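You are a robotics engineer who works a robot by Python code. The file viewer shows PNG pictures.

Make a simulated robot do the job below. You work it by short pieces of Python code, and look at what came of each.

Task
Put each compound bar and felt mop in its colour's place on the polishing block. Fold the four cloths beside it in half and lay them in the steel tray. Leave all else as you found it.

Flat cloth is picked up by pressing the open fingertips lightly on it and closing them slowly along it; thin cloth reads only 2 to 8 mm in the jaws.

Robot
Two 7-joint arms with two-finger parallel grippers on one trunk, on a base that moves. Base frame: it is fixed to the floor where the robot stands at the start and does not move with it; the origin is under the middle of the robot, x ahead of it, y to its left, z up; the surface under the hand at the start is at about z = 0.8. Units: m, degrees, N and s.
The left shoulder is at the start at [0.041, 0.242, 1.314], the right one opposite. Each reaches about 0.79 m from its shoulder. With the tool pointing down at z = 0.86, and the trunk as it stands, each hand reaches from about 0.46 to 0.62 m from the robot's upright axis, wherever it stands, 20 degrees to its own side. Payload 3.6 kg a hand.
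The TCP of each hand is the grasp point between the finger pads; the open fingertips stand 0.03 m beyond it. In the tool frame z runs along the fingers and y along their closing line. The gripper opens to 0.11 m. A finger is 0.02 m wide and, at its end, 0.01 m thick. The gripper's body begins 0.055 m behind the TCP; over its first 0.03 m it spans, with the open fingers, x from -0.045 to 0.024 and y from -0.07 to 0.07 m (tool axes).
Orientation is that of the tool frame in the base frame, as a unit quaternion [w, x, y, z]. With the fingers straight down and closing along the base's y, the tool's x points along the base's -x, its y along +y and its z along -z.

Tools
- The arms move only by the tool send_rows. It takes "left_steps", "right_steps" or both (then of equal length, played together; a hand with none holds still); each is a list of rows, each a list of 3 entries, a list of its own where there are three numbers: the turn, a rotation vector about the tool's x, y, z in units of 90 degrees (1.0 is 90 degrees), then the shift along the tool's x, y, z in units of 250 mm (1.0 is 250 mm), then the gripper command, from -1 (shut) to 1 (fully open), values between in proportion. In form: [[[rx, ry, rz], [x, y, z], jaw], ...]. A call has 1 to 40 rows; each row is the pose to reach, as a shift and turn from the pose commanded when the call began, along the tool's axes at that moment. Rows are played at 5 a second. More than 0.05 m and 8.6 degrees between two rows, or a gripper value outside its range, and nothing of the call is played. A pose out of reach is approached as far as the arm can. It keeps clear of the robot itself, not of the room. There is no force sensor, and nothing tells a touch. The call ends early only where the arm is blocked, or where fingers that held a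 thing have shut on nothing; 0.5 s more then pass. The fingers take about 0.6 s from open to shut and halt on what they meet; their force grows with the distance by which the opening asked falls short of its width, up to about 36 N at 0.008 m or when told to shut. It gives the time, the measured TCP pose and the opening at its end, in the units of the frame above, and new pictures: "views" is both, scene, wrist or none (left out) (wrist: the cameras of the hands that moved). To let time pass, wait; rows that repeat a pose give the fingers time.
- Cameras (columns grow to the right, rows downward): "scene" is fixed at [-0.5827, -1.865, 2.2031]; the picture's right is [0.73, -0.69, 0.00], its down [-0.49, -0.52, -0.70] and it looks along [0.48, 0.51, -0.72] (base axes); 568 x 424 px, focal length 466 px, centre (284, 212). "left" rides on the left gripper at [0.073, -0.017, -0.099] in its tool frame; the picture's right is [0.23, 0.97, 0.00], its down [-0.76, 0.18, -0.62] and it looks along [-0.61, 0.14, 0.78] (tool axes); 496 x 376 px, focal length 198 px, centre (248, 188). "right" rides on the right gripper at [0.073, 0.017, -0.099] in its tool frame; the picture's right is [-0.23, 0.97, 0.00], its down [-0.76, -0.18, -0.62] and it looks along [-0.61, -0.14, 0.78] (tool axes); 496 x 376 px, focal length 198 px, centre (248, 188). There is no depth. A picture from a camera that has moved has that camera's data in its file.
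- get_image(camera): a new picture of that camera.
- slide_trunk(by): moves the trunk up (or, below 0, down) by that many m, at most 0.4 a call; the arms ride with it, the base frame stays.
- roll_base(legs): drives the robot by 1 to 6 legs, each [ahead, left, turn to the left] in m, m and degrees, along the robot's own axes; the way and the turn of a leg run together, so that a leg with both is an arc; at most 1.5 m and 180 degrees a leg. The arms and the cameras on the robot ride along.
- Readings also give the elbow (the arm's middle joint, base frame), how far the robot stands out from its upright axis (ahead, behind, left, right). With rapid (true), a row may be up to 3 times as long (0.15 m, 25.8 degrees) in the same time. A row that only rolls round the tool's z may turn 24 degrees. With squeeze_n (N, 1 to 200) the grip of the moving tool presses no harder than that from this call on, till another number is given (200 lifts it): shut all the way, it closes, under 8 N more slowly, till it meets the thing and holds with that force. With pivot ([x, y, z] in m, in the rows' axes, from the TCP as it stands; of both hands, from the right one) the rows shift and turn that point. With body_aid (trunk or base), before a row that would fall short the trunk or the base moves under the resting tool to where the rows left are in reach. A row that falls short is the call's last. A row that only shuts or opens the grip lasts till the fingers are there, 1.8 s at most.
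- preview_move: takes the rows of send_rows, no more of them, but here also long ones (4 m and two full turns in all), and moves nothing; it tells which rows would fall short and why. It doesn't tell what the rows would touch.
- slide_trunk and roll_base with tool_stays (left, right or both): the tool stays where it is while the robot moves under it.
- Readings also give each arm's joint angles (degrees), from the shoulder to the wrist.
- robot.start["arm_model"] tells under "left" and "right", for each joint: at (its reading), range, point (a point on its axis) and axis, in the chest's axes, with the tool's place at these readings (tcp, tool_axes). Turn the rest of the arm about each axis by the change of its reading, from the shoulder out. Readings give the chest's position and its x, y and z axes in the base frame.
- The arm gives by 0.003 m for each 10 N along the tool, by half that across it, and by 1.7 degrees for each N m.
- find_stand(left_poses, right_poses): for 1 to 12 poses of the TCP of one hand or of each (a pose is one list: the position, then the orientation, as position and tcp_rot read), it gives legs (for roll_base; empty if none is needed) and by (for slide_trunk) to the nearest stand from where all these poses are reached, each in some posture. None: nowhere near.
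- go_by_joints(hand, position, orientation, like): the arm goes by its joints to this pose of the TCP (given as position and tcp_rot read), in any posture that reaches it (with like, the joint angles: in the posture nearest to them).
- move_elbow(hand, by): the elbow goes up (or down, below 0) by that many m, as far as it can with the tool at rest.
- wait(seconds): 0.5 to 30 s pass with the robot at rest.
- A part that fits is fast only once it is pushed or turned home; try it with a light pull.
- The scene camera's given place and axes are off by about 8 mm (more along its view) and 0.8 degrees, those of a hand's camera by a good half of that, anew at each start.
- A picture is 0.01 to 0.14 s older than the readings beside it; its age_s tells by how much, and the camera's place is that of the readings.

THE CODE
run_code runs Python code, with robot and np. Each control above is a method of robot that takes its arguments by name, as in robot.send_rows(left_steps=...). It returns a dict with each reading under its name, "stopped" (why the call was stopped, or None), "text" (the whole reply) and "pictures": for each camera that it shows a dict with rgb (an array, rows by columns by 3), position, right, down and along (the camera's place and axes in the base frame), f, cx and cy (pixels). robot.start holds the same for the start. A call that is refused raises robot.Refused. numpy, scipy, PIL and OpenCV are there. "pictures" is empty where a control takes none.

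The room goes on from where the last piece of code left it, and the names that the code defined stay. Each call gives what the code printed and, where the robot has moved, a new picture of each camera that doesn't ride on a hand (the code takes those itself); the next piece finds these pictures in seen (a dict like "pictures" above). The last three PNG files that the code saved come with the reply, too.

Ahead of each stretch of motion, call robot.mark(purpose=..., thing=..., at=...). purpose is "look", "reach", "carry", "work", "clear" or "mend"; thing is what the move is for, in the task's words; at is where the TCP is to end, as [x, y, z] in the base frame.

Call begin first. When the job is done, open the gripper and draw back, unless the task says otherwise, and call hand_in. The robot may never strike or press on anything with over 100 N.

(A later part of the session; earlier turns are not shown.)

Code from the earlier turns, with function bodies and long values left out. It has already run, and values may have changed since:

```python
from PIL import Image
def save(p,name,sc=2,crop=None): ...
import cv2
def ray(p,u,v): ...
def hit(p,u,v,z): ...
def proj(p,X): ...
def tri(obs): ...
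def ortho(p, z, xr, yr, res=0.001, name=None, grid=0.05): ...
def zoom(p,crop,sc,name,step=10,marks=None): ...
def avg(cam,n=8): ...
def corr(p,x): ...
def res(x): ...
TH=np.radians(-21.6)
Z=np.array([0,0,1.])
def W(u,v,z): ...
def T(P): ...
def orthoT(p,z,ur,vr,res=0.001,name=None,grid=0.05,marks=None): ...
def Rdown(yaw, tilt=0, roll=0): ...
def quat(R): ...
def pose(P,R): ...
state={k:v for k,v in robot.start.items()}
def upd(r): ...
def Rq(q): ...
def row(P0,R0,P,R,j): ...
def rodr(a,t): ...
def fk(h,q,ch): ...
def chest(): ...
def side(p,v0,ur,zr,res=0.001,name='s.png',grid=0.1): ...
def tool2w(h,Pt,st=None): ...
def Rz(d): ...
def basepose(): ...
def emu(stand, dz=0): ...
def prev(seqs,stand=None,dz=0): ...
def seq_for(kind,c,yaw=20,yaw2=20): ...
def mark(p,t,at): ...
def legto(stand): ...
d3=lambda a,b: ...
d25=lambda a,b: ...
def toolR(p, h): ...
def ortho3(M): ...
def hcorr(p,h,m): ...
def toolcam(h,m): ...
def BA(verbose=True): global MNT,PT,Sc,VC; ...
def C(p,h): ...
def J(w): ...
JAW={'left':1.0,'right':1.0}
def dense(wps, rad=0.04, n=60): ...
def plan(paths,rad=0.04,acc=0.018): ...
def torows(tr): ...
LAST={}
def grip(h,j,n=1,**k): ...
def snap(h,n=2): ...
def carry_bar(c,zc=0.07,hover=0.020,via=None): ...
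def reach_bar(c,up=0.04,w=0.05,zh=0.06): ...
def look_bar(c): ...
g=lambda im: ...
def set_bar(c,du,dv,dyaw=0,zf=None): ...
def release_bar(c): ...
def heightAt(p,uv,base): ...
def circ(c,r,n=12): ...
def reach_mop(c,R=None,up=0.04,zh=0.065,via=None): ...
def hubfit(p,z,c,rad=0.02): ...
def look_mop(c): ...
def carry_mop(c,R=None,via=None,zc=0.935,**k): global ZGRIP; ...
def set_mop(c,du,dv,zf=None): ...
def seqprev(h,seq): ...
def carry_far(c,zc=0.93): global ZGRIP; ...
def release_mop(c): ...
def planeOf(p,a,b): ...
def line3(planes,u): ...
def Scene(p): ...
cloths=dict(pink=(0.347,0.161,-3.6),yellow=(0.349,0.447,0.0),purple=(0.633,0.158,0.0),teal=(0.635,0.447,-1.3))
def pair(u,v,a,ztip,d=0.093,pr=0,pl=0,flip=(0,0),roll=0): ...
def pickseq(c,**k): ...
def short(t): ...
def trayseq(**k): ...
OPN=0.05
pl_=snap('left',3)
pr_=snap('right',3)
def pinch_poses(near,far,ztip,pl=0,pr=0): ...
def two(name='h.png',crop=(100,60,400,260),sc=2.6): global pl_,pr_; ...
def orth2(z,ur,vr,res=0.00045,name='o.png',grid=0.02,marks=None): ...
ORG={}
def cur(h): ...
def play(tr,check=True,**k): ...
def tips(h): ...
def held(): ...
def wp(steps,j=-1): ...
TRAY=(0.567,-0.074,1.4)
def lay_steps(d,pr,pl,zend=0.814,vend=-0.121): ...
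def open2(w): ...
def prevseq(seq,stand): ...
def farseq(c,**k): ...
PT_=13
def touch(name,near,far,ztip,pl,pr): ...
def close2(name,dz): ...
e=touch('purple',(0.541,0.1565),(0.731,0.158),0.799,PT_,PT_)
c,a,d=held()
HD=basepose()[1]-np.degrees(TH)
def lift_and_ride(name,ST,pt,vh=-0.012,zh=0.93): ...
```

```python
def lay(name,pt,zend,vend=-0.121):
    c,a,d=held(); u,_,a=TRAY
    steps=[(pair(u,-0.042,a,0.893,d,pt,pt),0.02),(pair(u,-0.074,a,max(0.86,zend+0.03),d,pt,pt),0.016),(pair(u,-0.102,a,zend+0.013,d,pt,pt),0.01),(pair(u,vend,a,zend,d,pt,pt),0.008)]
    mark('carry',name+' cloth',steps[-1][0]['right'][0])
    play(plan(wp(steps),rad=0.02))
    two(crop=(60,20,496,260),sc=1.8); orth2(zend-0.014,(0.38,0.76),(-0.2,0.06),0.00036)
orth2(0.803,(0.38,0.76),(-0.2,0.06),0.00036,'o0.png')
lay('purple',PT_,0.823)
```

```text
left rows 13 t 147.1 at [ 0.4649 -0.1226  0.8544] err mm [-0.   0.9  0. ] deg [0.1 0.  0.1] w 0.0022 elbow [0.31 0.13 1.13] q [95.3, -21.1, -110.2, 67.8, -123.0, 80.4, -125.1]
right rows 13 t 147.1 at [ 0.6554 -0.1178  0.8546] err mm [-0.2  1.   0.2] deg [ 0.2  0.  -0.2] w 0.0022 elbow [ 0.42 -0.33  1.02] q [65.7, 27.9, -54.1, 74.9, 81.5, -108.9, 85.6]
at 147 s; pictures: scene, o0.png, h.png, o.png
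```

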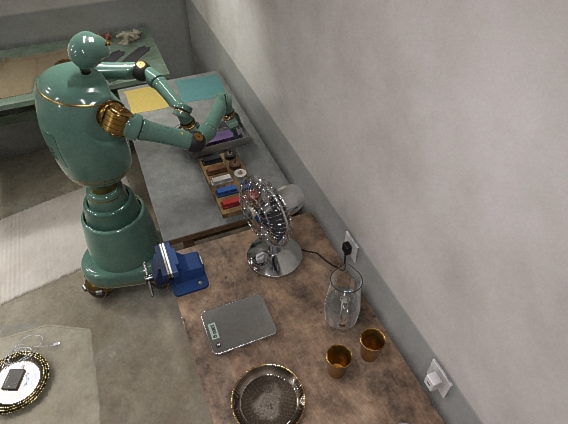

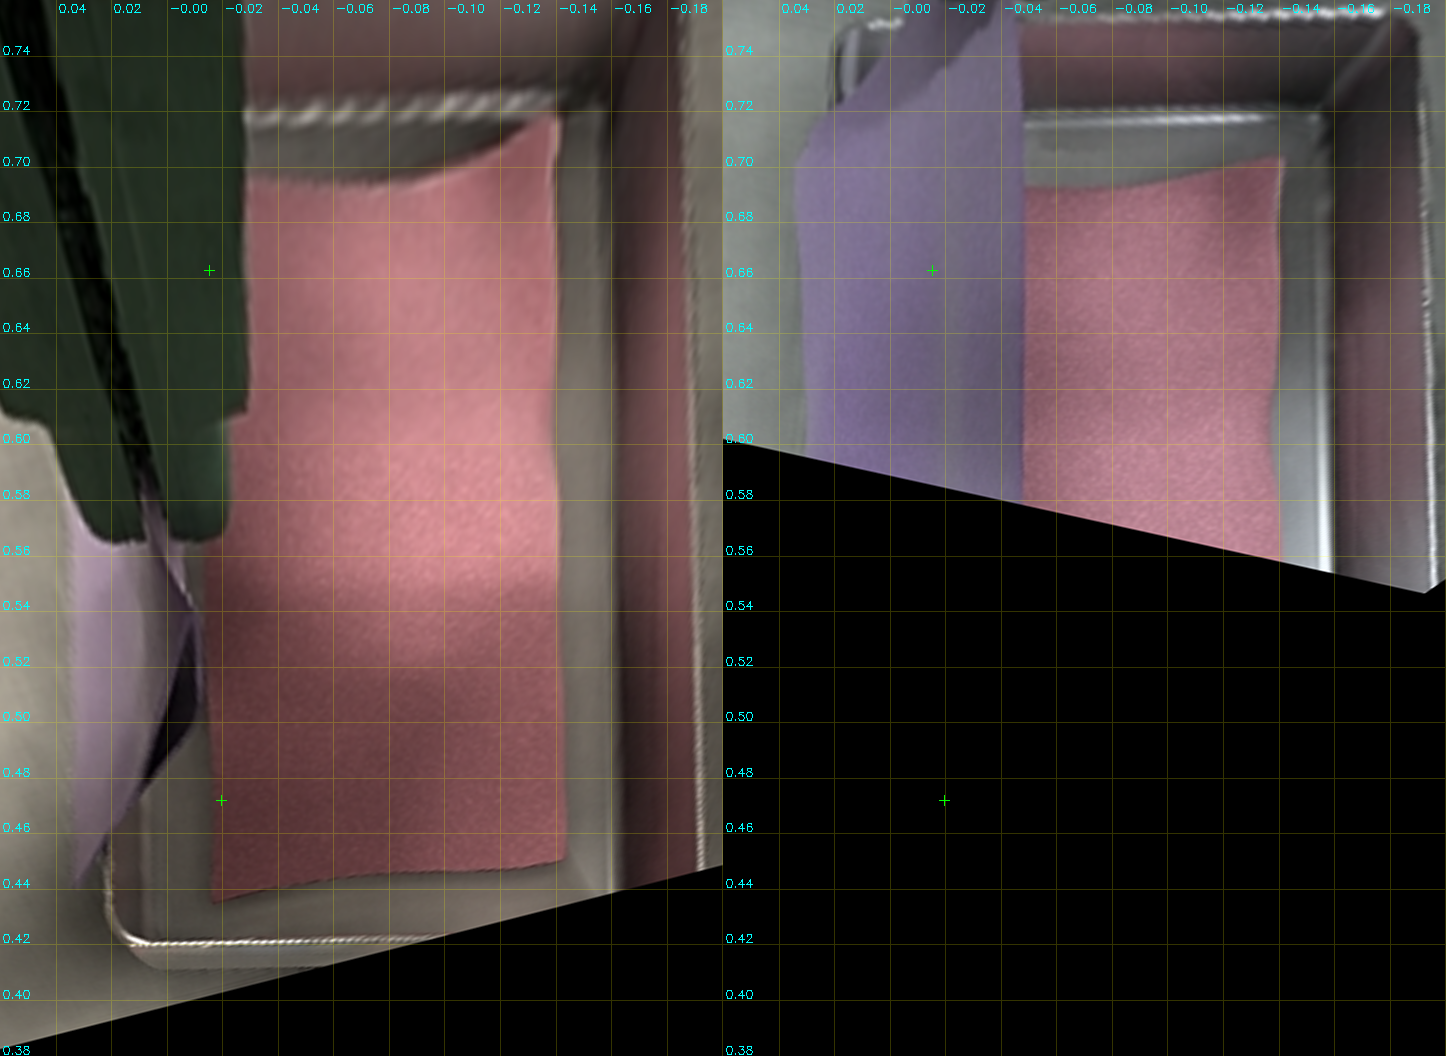

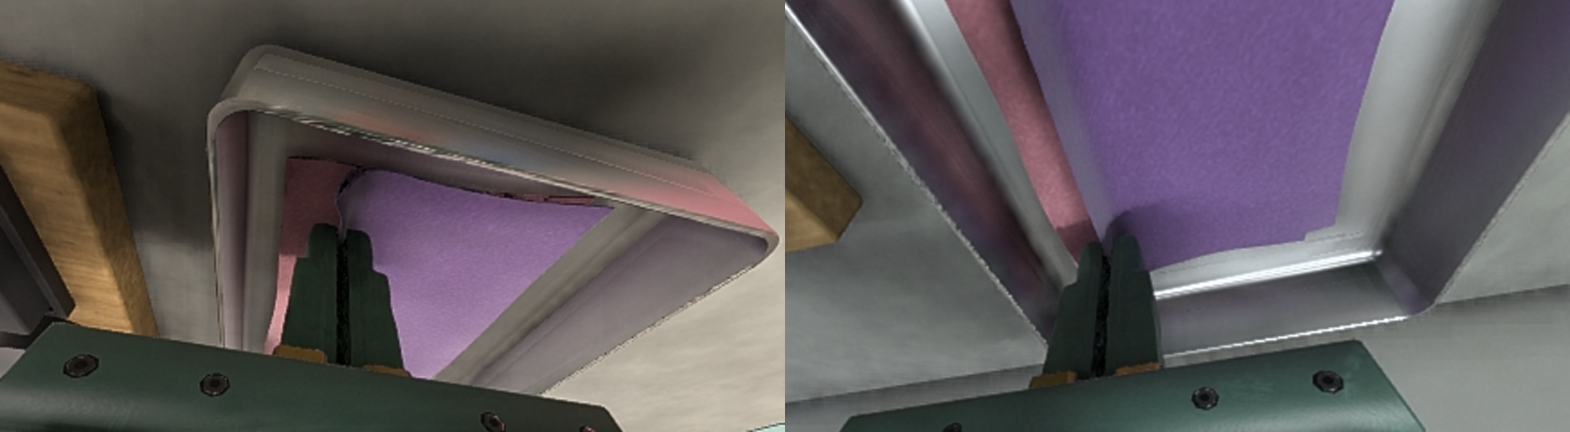

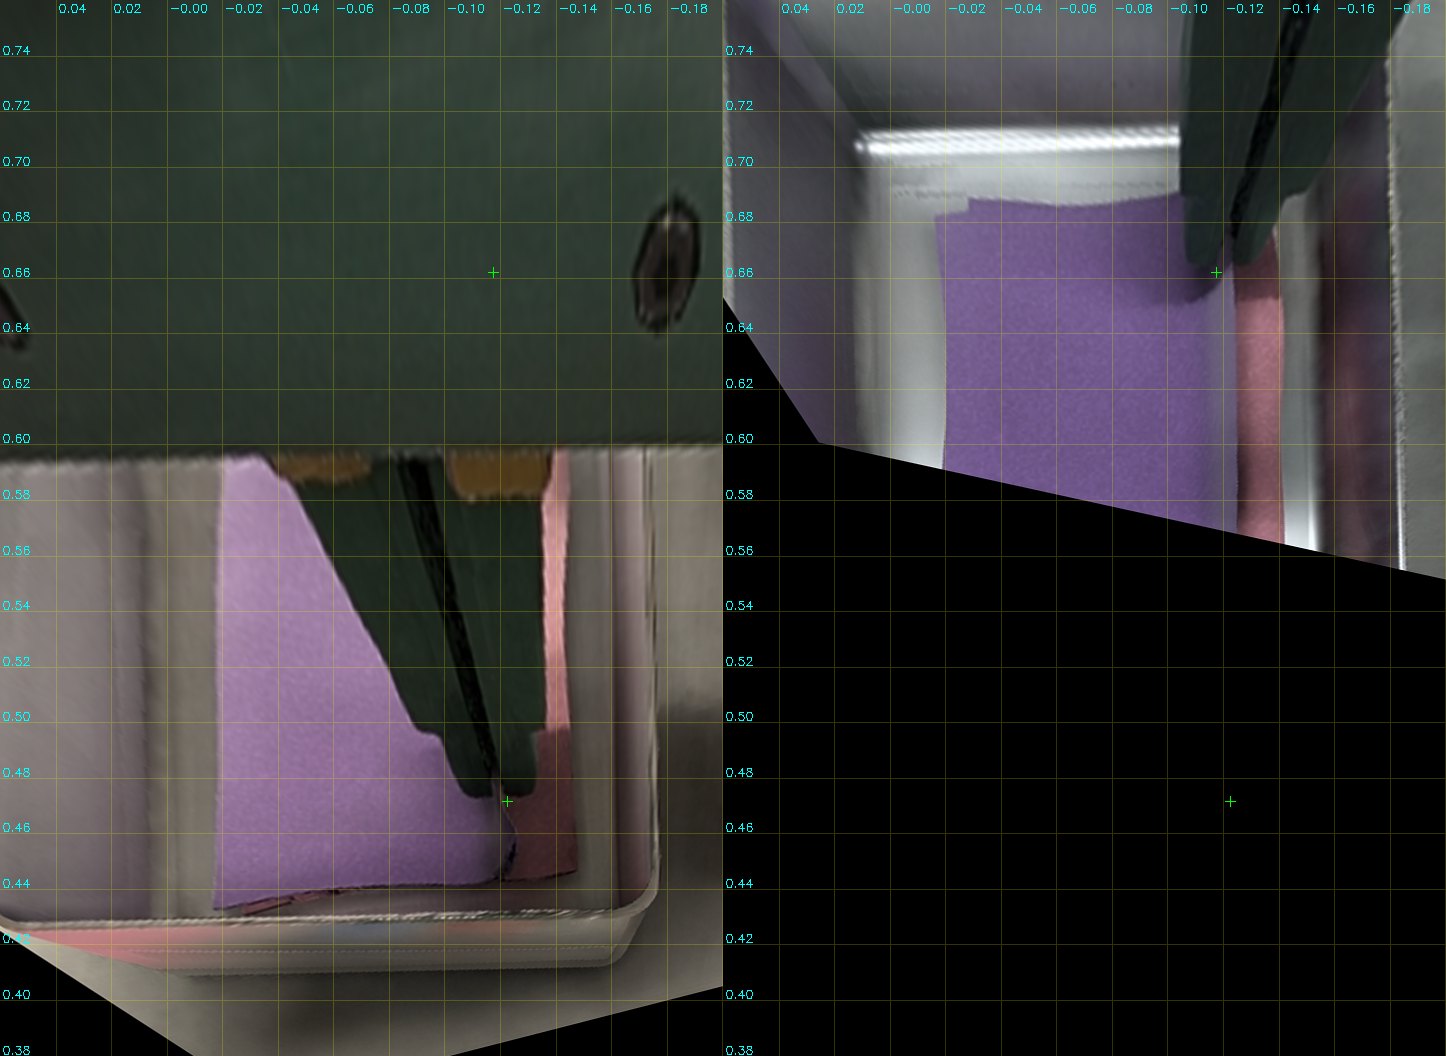

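```python
mark('clear','purple cloth',cur('right')[0]+0.06*Z)
open2(0.026)
two('h0.png',crop=(60,20,496,260),sc=1.8)
HD=basepose()[1]-np.degrees(TH)
ST=(-0.006,0.195,HD); f=emu(ST); u,v,a=cloths['yellow']; hov=pair(u+0.002,v,a,0.885,0.096,0,0)
tr=plan({h:[(cur(h)[0]+0.06*Z,cur(h)[1],JAW[h],0.025),(*f(*hov[h]),J(OPN))] for h in hov},rad=0.02)
mark('reach','yellow cloth',pair(u,v,a,0.80,0.096)['right'][0])
play(tr)
lg=legto(ST); lg[2]=0
r=upd(robot.roll_base(legs=[lg])); print(r['stopped'],r['time'],tips('left'),tips('right'),T(basepose()[0]),basepose()[1])
two(crop=(0,0,496,260),sc=1.6); orth2(0.7985,(0.19,0.53),(0.28,0.62)); S5=Scene(avg('scene',6)); zoom(S5,(165,105,265,170),10,'s.png')
```

```text
147.7 0.0264 0.0264 None
right rows 13 t 151.5 at [0.4466 0.1727 0.9131] err mm [-2.5 -0.4 -1.9] deg [-0.4 -0.3  0.4] w 0.0499 elbow [ 0.38 -0.11  1.07] q [79.0, -13.6, -68.6, 58.3, 102.0, -124.9, 126.0]
left rows 13 t 151.5 at [0.258  0.1741 0.9142] err mm [ 1.   1.  -0.8] deg [-0.2 -0.2  0. ] w 0.0496 elbow [0.17 0.43 1.2 ] q [112.0, 43.4, -117.3, 139.6, -123.1, 84.1, -126.1]
None 154.1 [0.25445998 0.44813108 0.88560006] [0.4425437  0.44791439 0.88450078] [-0.00778179  0.19513865  0.        ] -3.8
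at 154 s; pictures: scene, h.png, o.png, s.png
```

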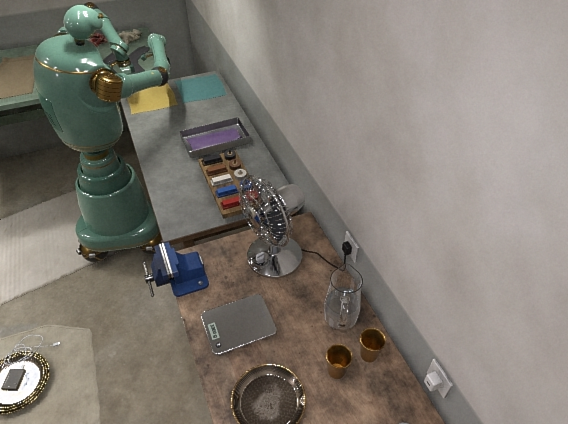

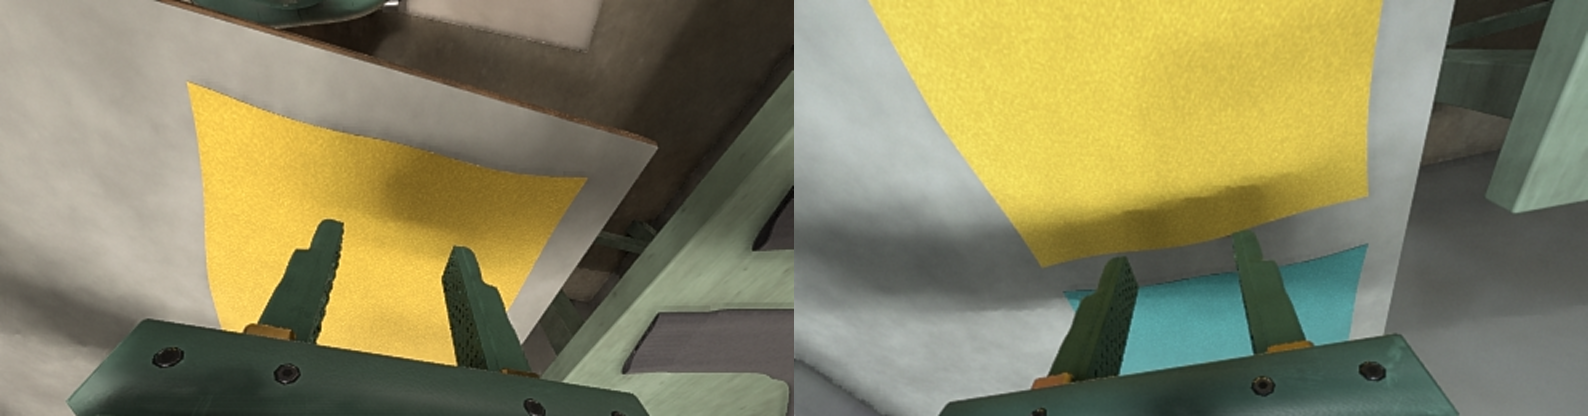

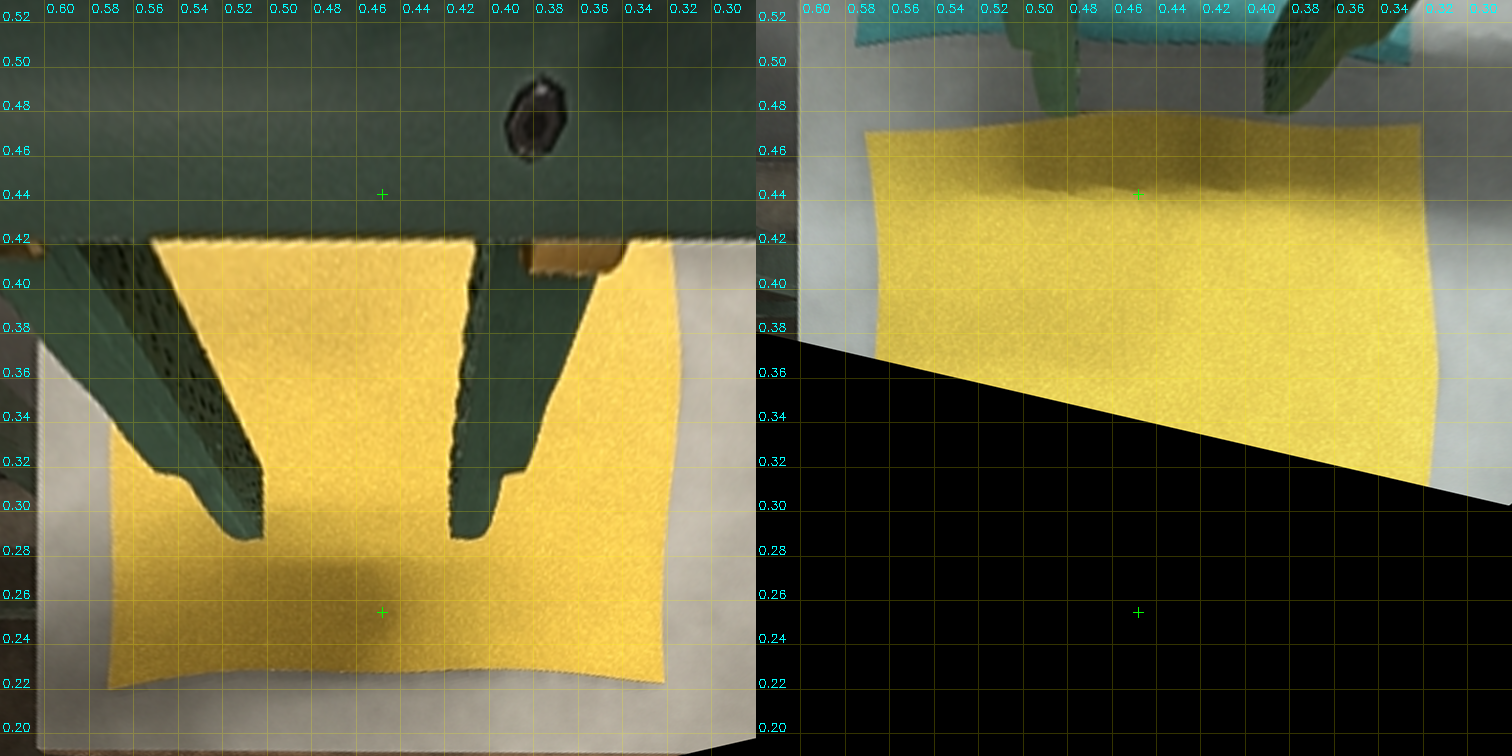

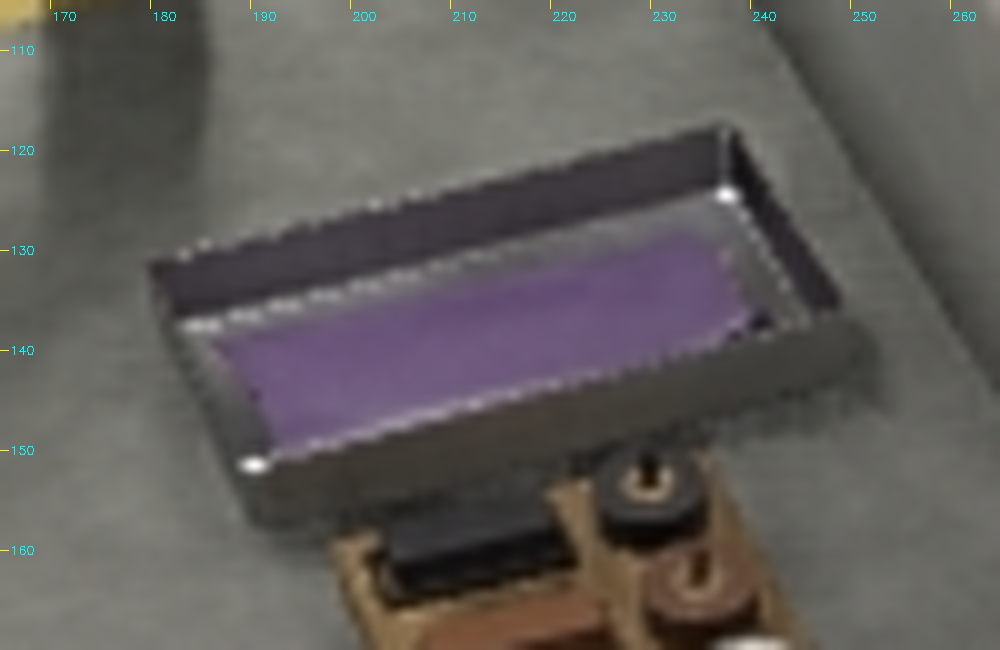

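```python
YV=(pl_,pr_)
e=touch('yellow',(0.258,0.4458),(0.449,0.4445),0.799,0,0); print(e)
assert min(e.values())>0.0012
close2('yellow',{h:e[h]-0.003 for h in e})
two(crop=(60,20,440,260),sc=2.1); orth2(0.7985,(0.19,0.53),(0.28,0.62))
```

```text
left rows 6 t 155.6 at [0.2581 0.4447 0.8326] err mm [ 0.1 -1.1  3.6] deg [-0.  -0.2 -0.2] w 0.0496 elbow [0.18 0.7  1.15] q [100.3, 40.6, -124.2, 133.3, -136.5, 77.0, -121.6]
right rows 6 t 155.6 at [0.449  0.4439 0.8316] err mm [ 0.  -0.6  2.6] deg [ 0.1 -0.   0.1] w 0.0499 elbow [0.36 0.18 1.03] q [71.7, -15.8, -71.1, 49.3, 88.2, -111.0, 114.1]
{'left': np.float64(0.0035999999999999366), 'right': np.float64(0.0025999999999999357)}
157.6 0.0325 0.0322 stopped in row 3 (right hand): the held thing left the tool; the commanded pose is now the measured one 0.8329 0.8319
at 158 s; pictures: scene, h.png, o.png
```

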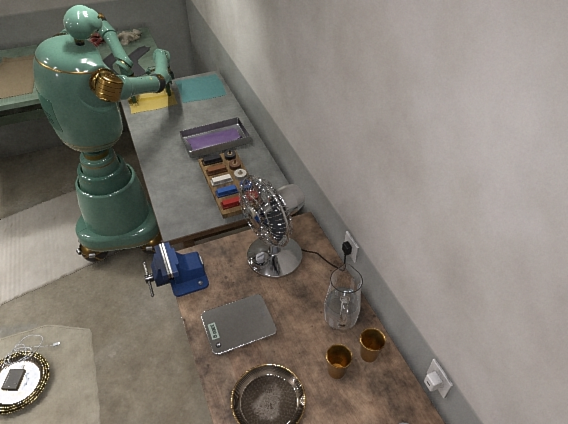

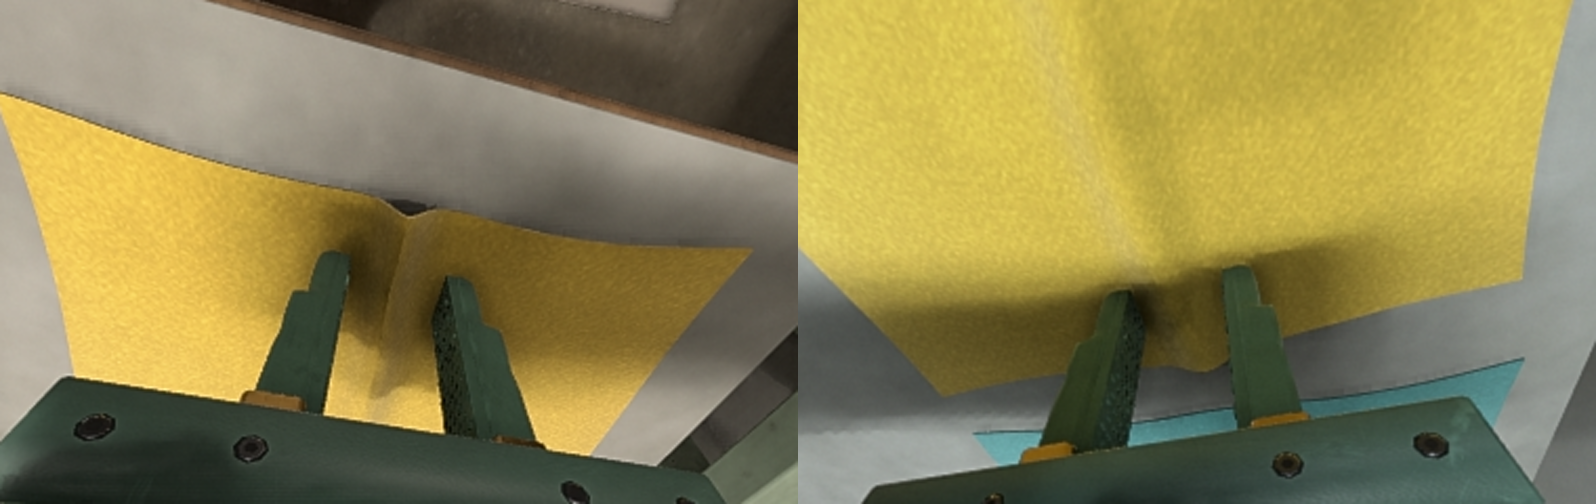

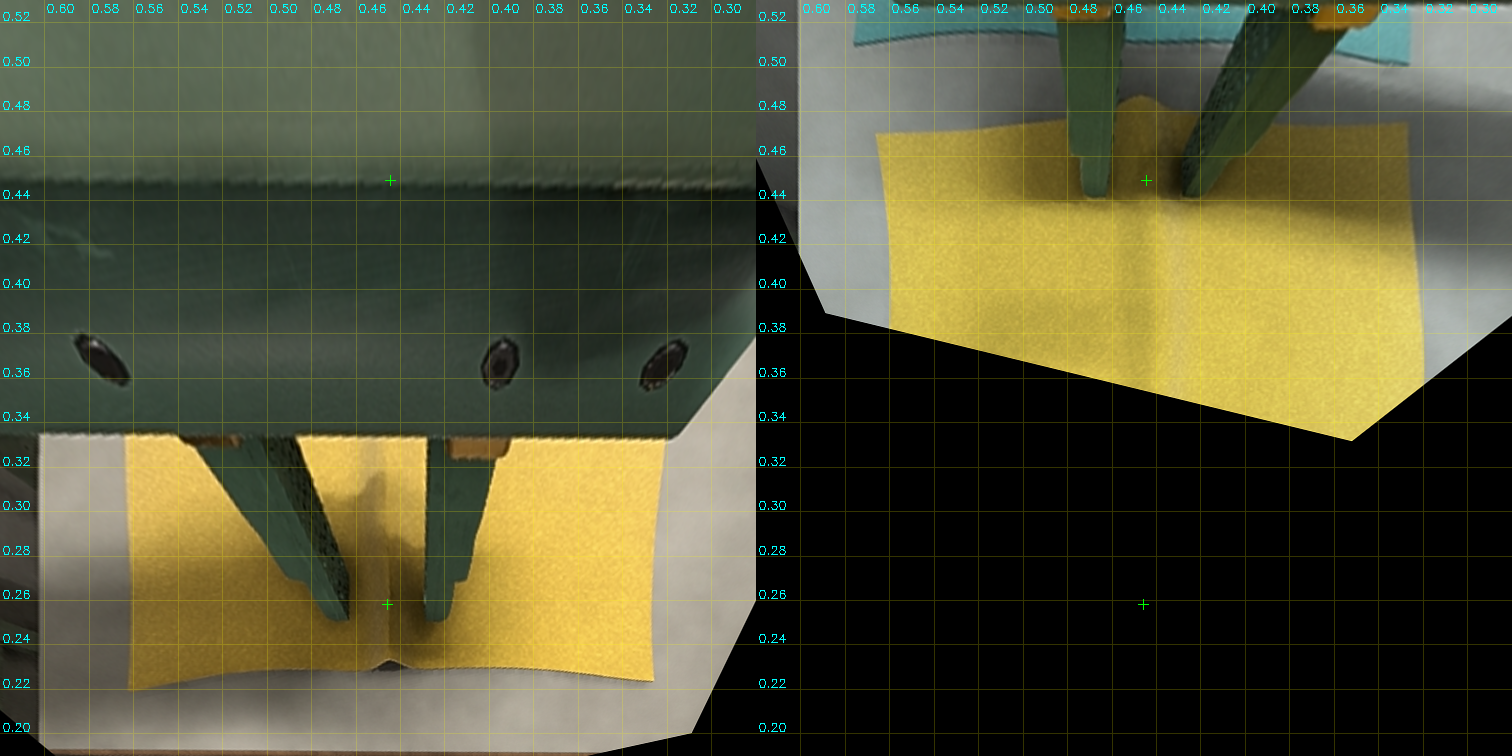

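```python
ORG.clear()
for h in('left','right'): LAST[h]=(*cur(h),JAW[h])
def close2(name,dz,ws=(0.045,0.039,0.033,0.027,0.021,0.014,0.007,0.0,0.0)):
    mark('work',name+' cloth',cur('right')[0]); kw={}
    for h in('left','right'):
        sh=LAST[h][1].T@(dz[h]*Z)/0.25; kw[h+'_steps']=[[[0,0,0],[float(x) for x in sh],J(w)] for w in ws]
    r=upd(robot.send_rows(**kw)); JAW.update(left=-1,right=-1)
    if r['stopped'] is None:
        for h in('left','right'): ORG[h]=(LAST[h][0]+dz[h]*Z,LAST[h][1])
    print(r['time'],r['left_gripper_width'],r['right_gripper_width'],r['stopped'],r['left_position'][2],r['right_position'][2]); return r
r=close2('yellow',dict(left=-0.003,right=-0.003),ws=(0.027,0.021,0.014,0.007,0.0,0.0))
two(crop=(60,20,440,260),sc=2.1); orth2(0.7985,(0.19,0.53),(0.28,0.62))
```

```text
159.5 0.0022 0.0022 None 0.8324 0.8317
at 160 s; pictures: scene, h.png, o.png
```

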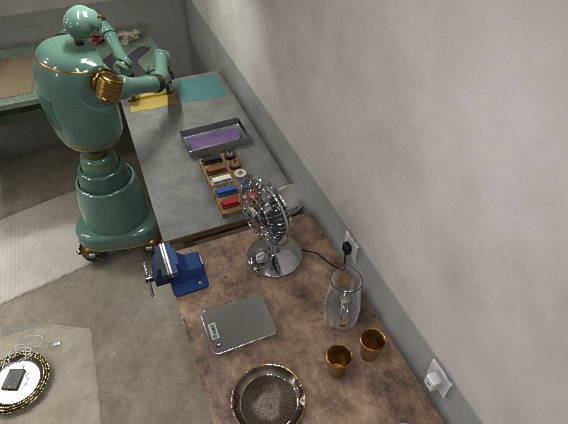

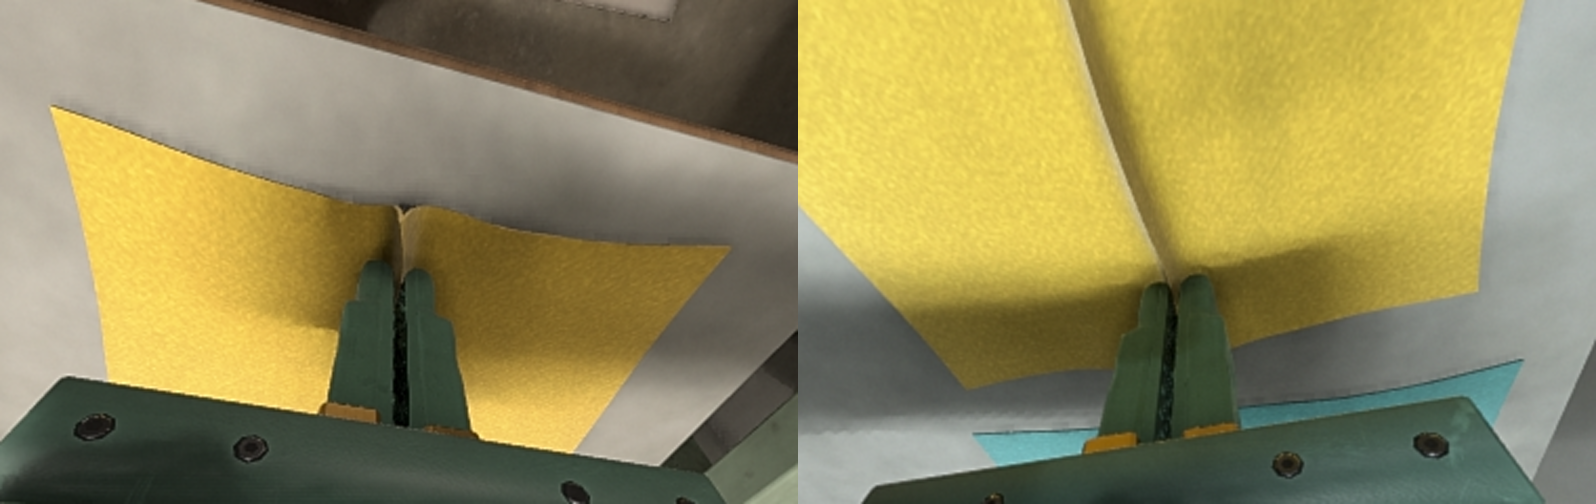

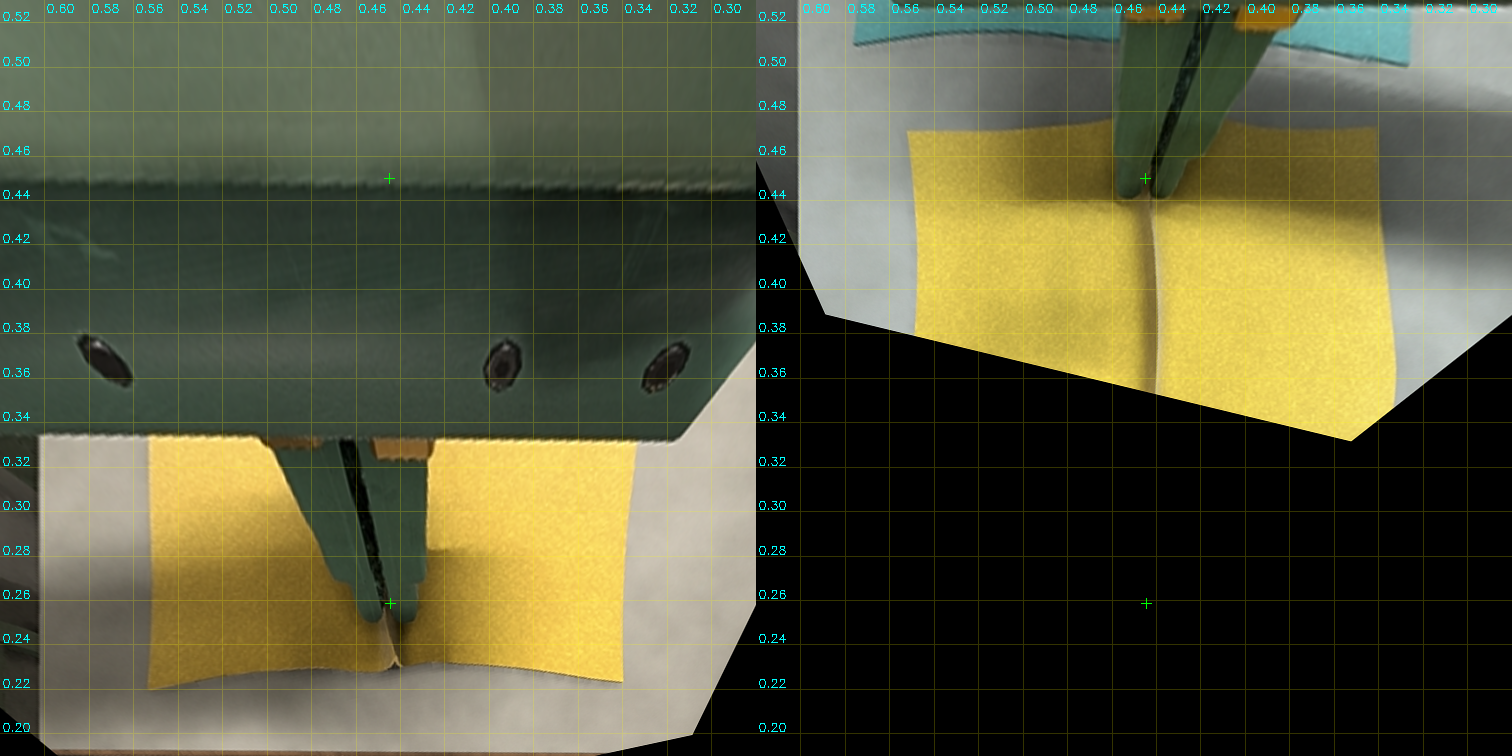

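```python
def lift_and_ride(name,ST,pt,vh=-0.012,zh=0.932,fr=0.08):
    c,a,d=held(); f=emu(ST); tgt=pair(TRAY[0],vh,TRAY[2],zh,d,pt,pt); pre={h:f(*tgt[h]) for h in tgt}
    up={h:(cur(h)[0]+0.03*Z,cur(h)[1]) for h in tgt}
    up2={h:(np.r_[((1-fr)*cur(h)[0]+fr*pre[h][0])[:2],pre[h][0][2]+0.003],cur(h)[1]) for h in tgt}
    tr=plan(wp([(up,0.012),(up2,0.025),(pre,0.035)]),rad=[0.01,0.03])
    mark('work',name+' cloth',pre['right'][0]); play(tr)
    assert state['left_gripper_width']>0.001 and state['right_gripper_width']>0.001
    lg=legto(ST)
    if abs(lg[2])<1: lg[2]=0
    mark('carry',name+' cloth',tgt['right'][0])
    r=upd(robot.roll_base(legs=[lg])); print(r['stopped'],r['time'],tips('left'),tips('right'),T(basepose()[0]),basepose()[1],r['left_gripper_width'],r['right_gripper_width'])
    two(crop=(0,0,496,260),sc=1.6); S5=Scene(avg('scene',4)); zoom(S5,(140,50,280,180),7,'s.png'); orth2(0.809,(0.38,0.76),(-0.2,0.06),0.00036,'o0.png')
HD=basepose()[1]-np.degrees(TH); PT_=9; ST=(-0.006,-0.088,HD)
c,a,d=held(); print(c,a,d)
seq=[pair(TRAY[0],-0.012,1.4,0.932,d,PT_,PT_),pair(TRAY[0],-0.074,1.4,0.86,d,PT_,PT_),pair(TRAY[0],-0.118,1.4,0.828,d,PT_,PT_),pair(TRAY[0],-0.118,1.4,0.88,d,PT_,PT_)]
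t=short(prevseq(seq,ST)); print(t); assert t=='OK'
lift_and_ride('yellow',ST,PT_)
```

```text
[0.35411973 0.44478564 0.79940012] 0.12488983510429784 0.09562749323125135
OK
left rows 16 t 163.8 at [0.4637 0.2706 0.9618] err mm [-1.2  1.8 -1.3] deg [-0.1  0.2 -0.3] w 0.0022 elbow [0.29 0.53 1.22] q [111.2, 2.2, -105.3, 91.0, -112.0, 85.0, -132.8]
right rows 16 t 163.8 at [0.655  0.2745 0.9607] err mm [-1.1  1.  -2.4] deg [-0.1 -0.1 -0.3] w 0.0022 elbow [0.44 0.06 1.1 ] q [84.4, 8.5, -58.4, 55.6, 94.5, -122.7, 96.2]
None 166.6 [ 0.46845548 -0.02005527  0.93136943] [ 0.66027712 -0.0159684   0.93077854] [-0.0070181  -0.09473625  0.        ] -3.8 0.0022 0.0022
at 167 s; pictures: scene, h.png, s.png, o0.png
```

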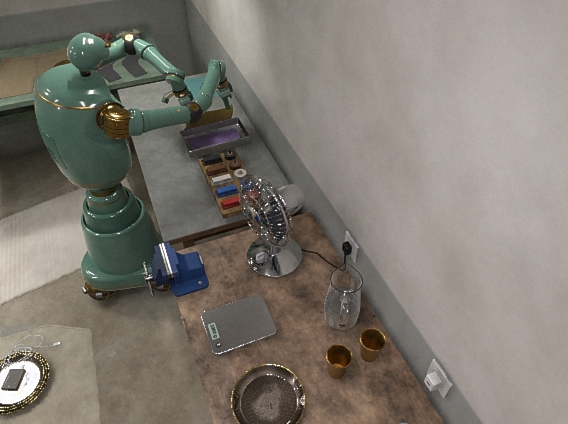

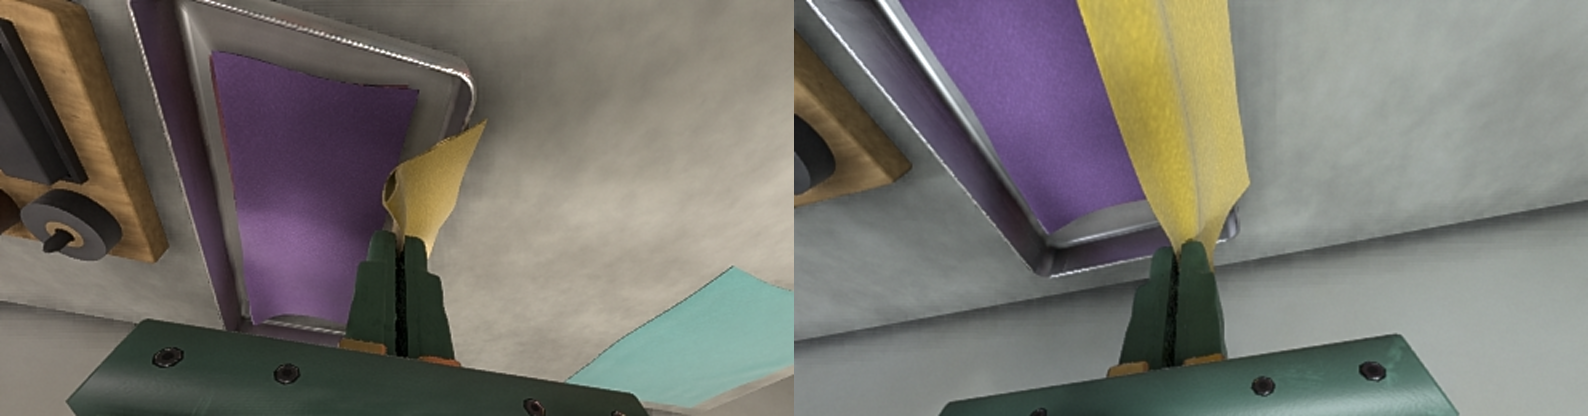

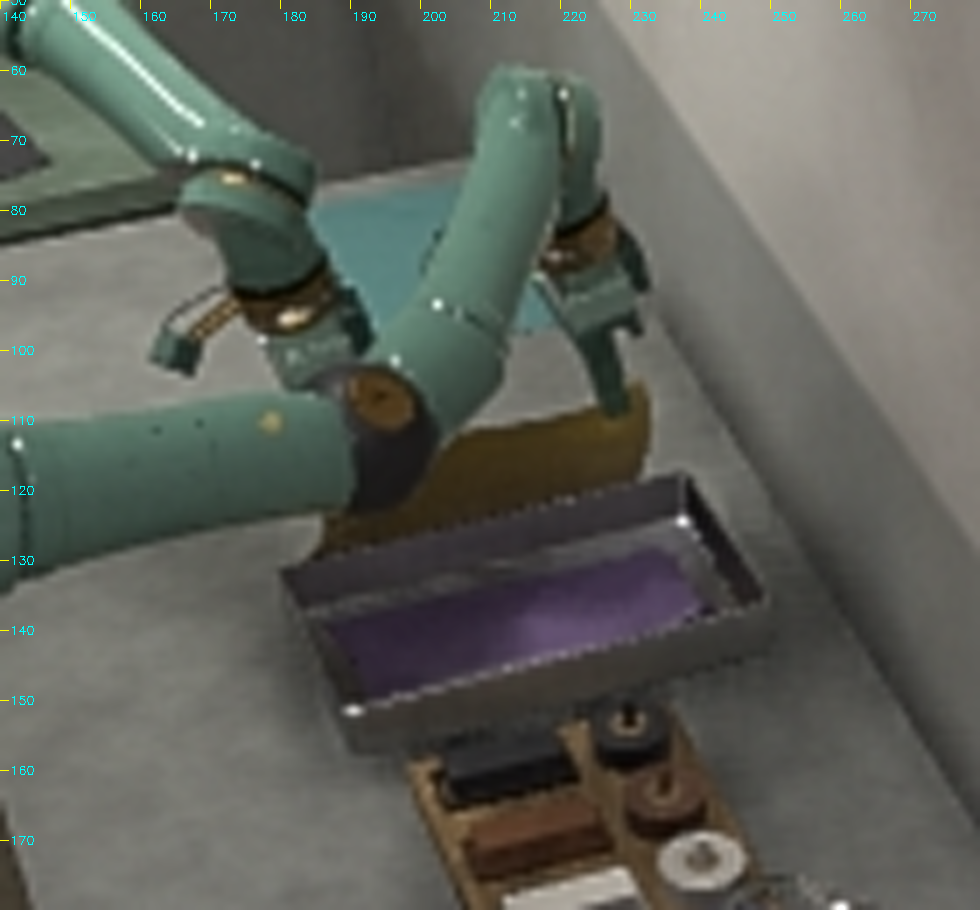

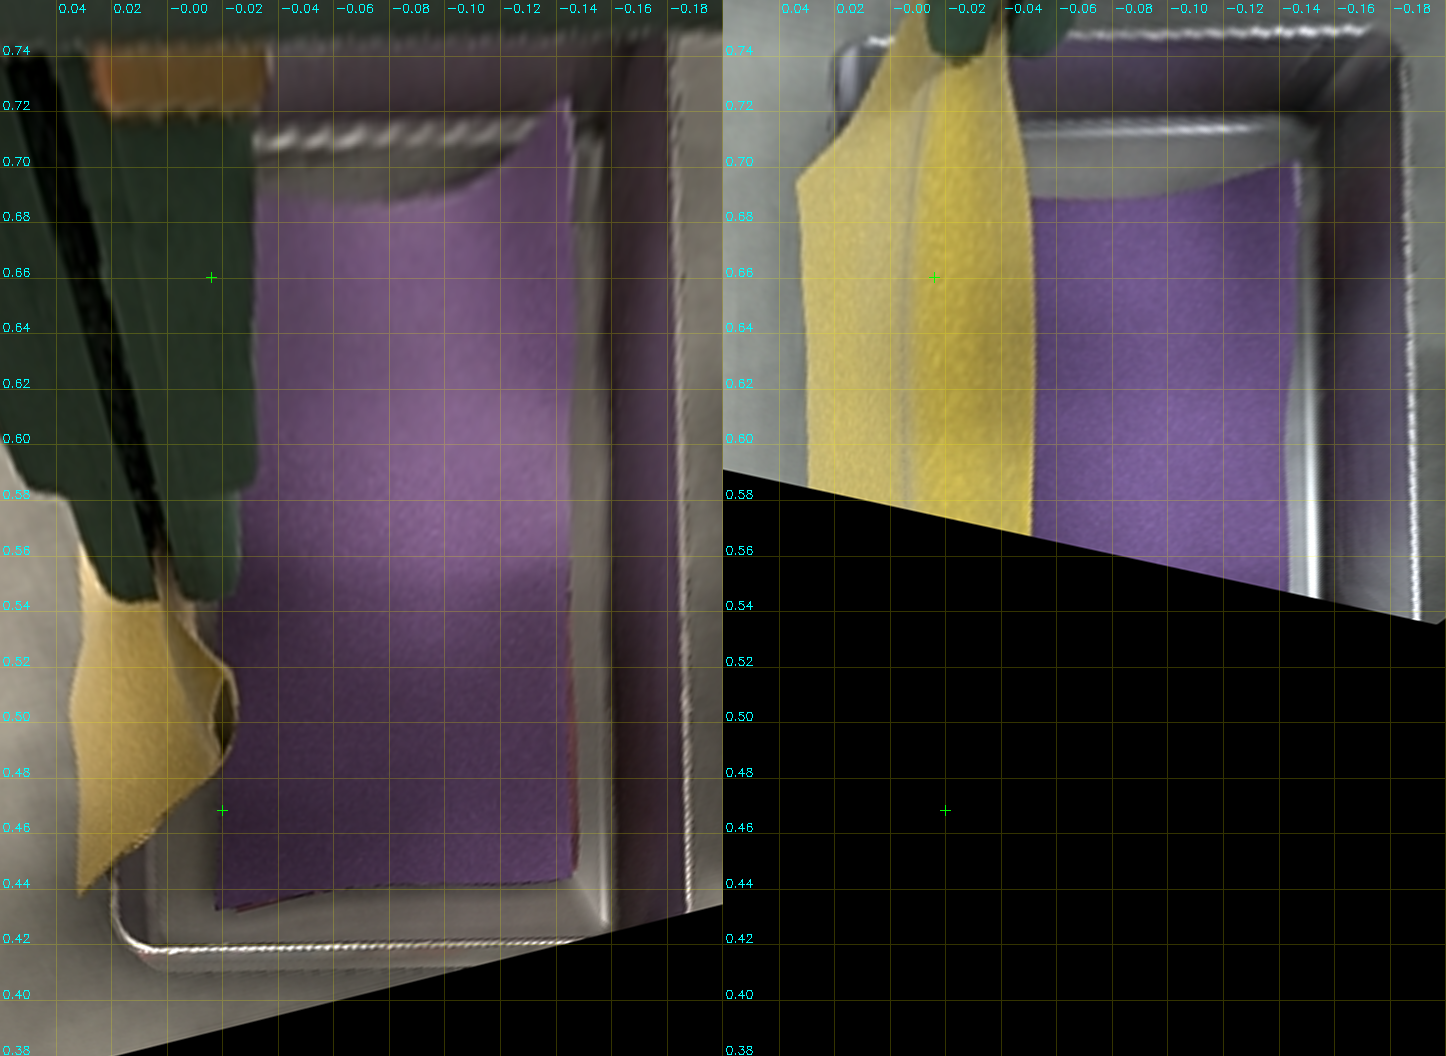

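```python
pl_=snap('left',6); pr_=snap('right',6); PY=(pl_,pr_)
a=cv2.resize(g(pl_['rgb'])[150:215,130:220],None,fx=9,fy=9,interpolation=cv2.INTER_CUBIC); b=cv2.resize(g(pr_['rgb'])[110:175,120:210],None,fx=9,fy=9,interpolation=cv2.INTER_CUBIC)
Image.fromarray(np.hstack([a,b])).save('h.png')
zoom(g(pl_['rgb']),(110,10,320,110),7,'l.png',10)
S5=Scene(avg('scene',16)); zoom(g(S5['rgb']),(205,110,255,150),20,'s.png',5)
```

```text
at 167 s; pictures: h.png, l.png, s.png
```

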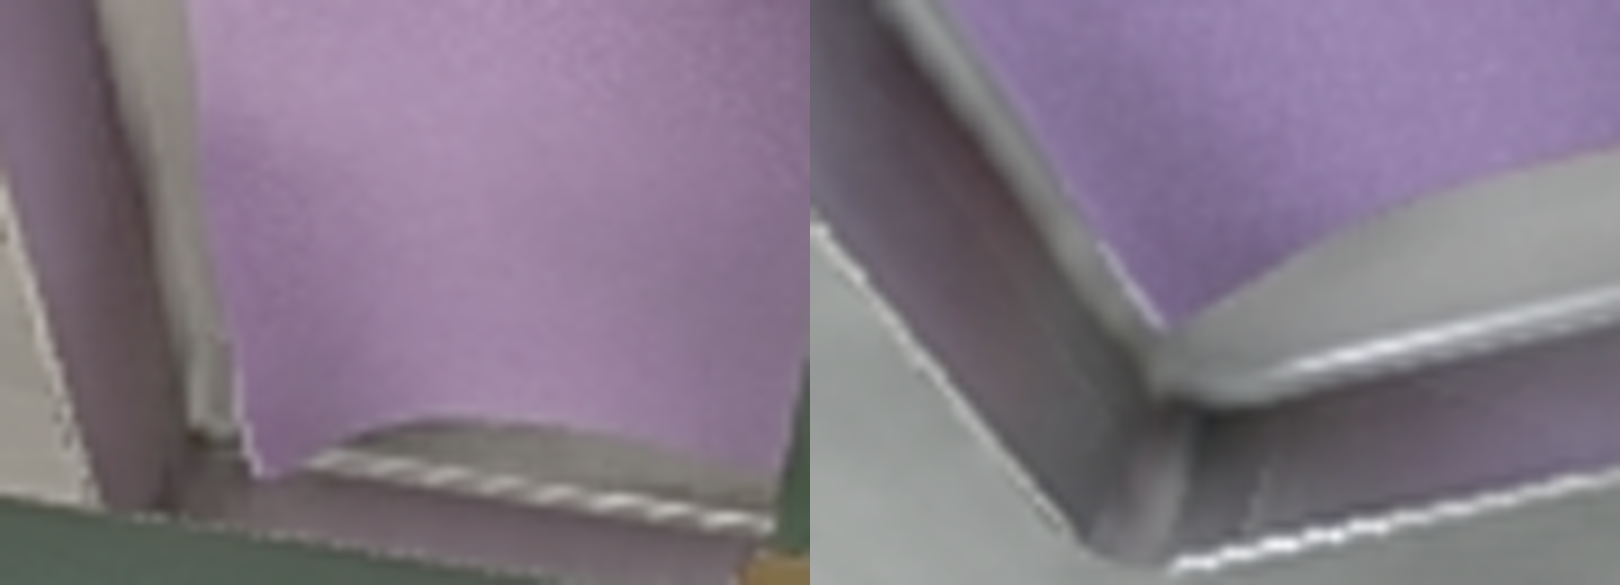

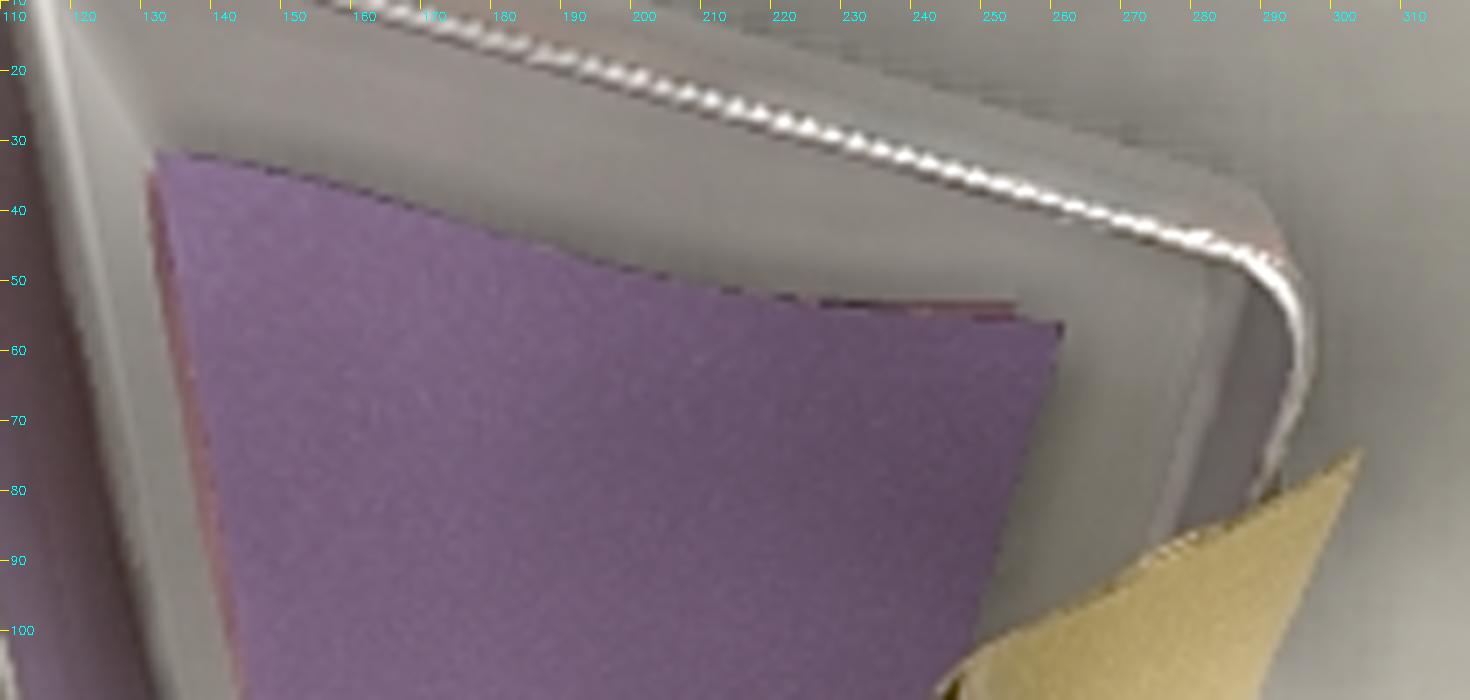

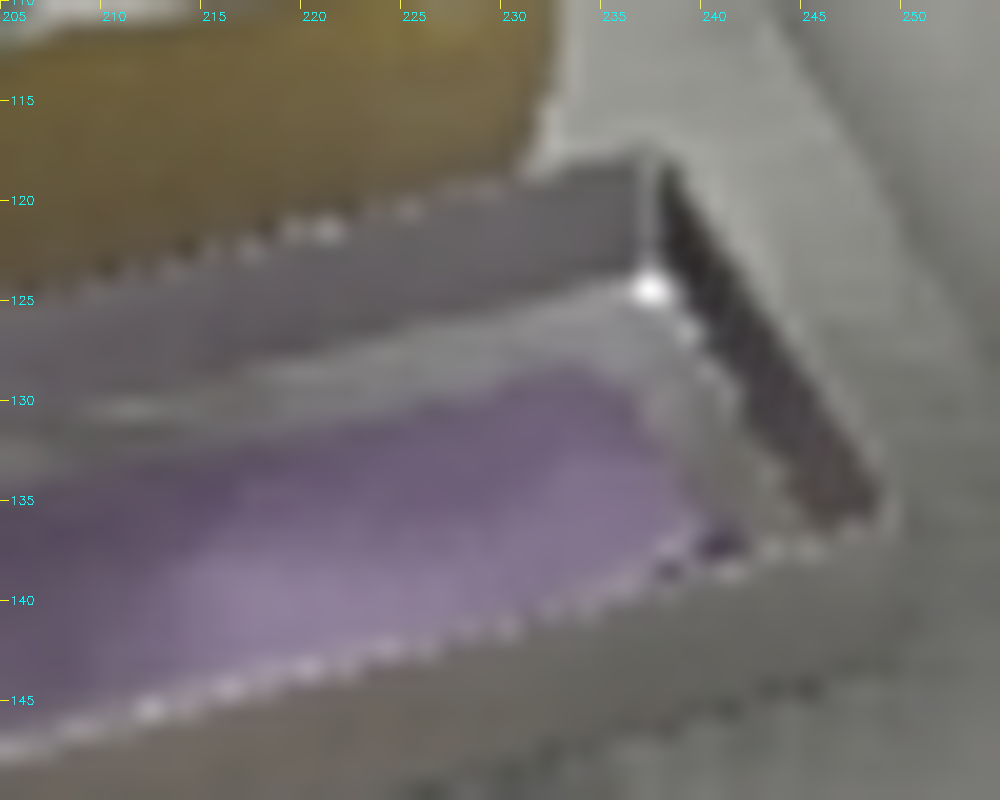

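```python
X,res_=tri([(pl_,159.1,203.1),(pr_,159.8,146.7),(S5,241.5,136.3)]); print(T(X),res_)
def lay(name,pt,zend,vend=-0.121,u=None):
    c,a,d=held(); u=TRAY[0] if u is None else u; a=TRAY[2]
    steps=[(pair(u,-0.042,a,0.895,d,pt,pt),0.02),(pair(u,-0.072,a,max(0.86,zend+0.03),d,pt,pt),0.016),(pair(u,vend+0.018,a,zend+0.012,d,pt,pt),0.01),(pair(u,vend,a,zend,d,pt,pt),0.008)]
    mark('carry',name+' cloth',steps[-1][0]['right'][0])
    play(plan(wp(steps),rad=0.02))
    two(crop=(60,20,496,260),sc=1.8); orth2(zend-0.016,(0.38,0.76),(-0.2,0.06),0.00036)
lay('yellow',PT_,0.829,vend=-0.114,u=0.565)
```

```text
[ 0.68531574 -0.13055126  0.83407444] [array([ 0.7, -0.8]), array([-1.9, -1.5]), array([ 0.5, -0.5])]
left rows 12 t 170.1 at [ 0.4656 -0.1173  0.8615] err mm [ 1.2 -0.9  1.4] deg [ 0.   0.1 -0.1] w 0.0022 elbow [0.31 0.13 1.14] q [97.8, -18.8, -111.0, 67.9, -115.4, 79.7, -129.8]
right rows 12 t 170.1 at [ 0.6583 -0.112   0.8607] err mm [ 2.1 -0.3  0.6] deg [-0.   0.  -0.1] w 0.0022 elbow [ 0.43 -0.32  1.03] q [70.4, 23.8, -56.9, 66.9, 86.3, -110.3, 84.9]
at 170 s; pictures: scene, h.png, o.png
```

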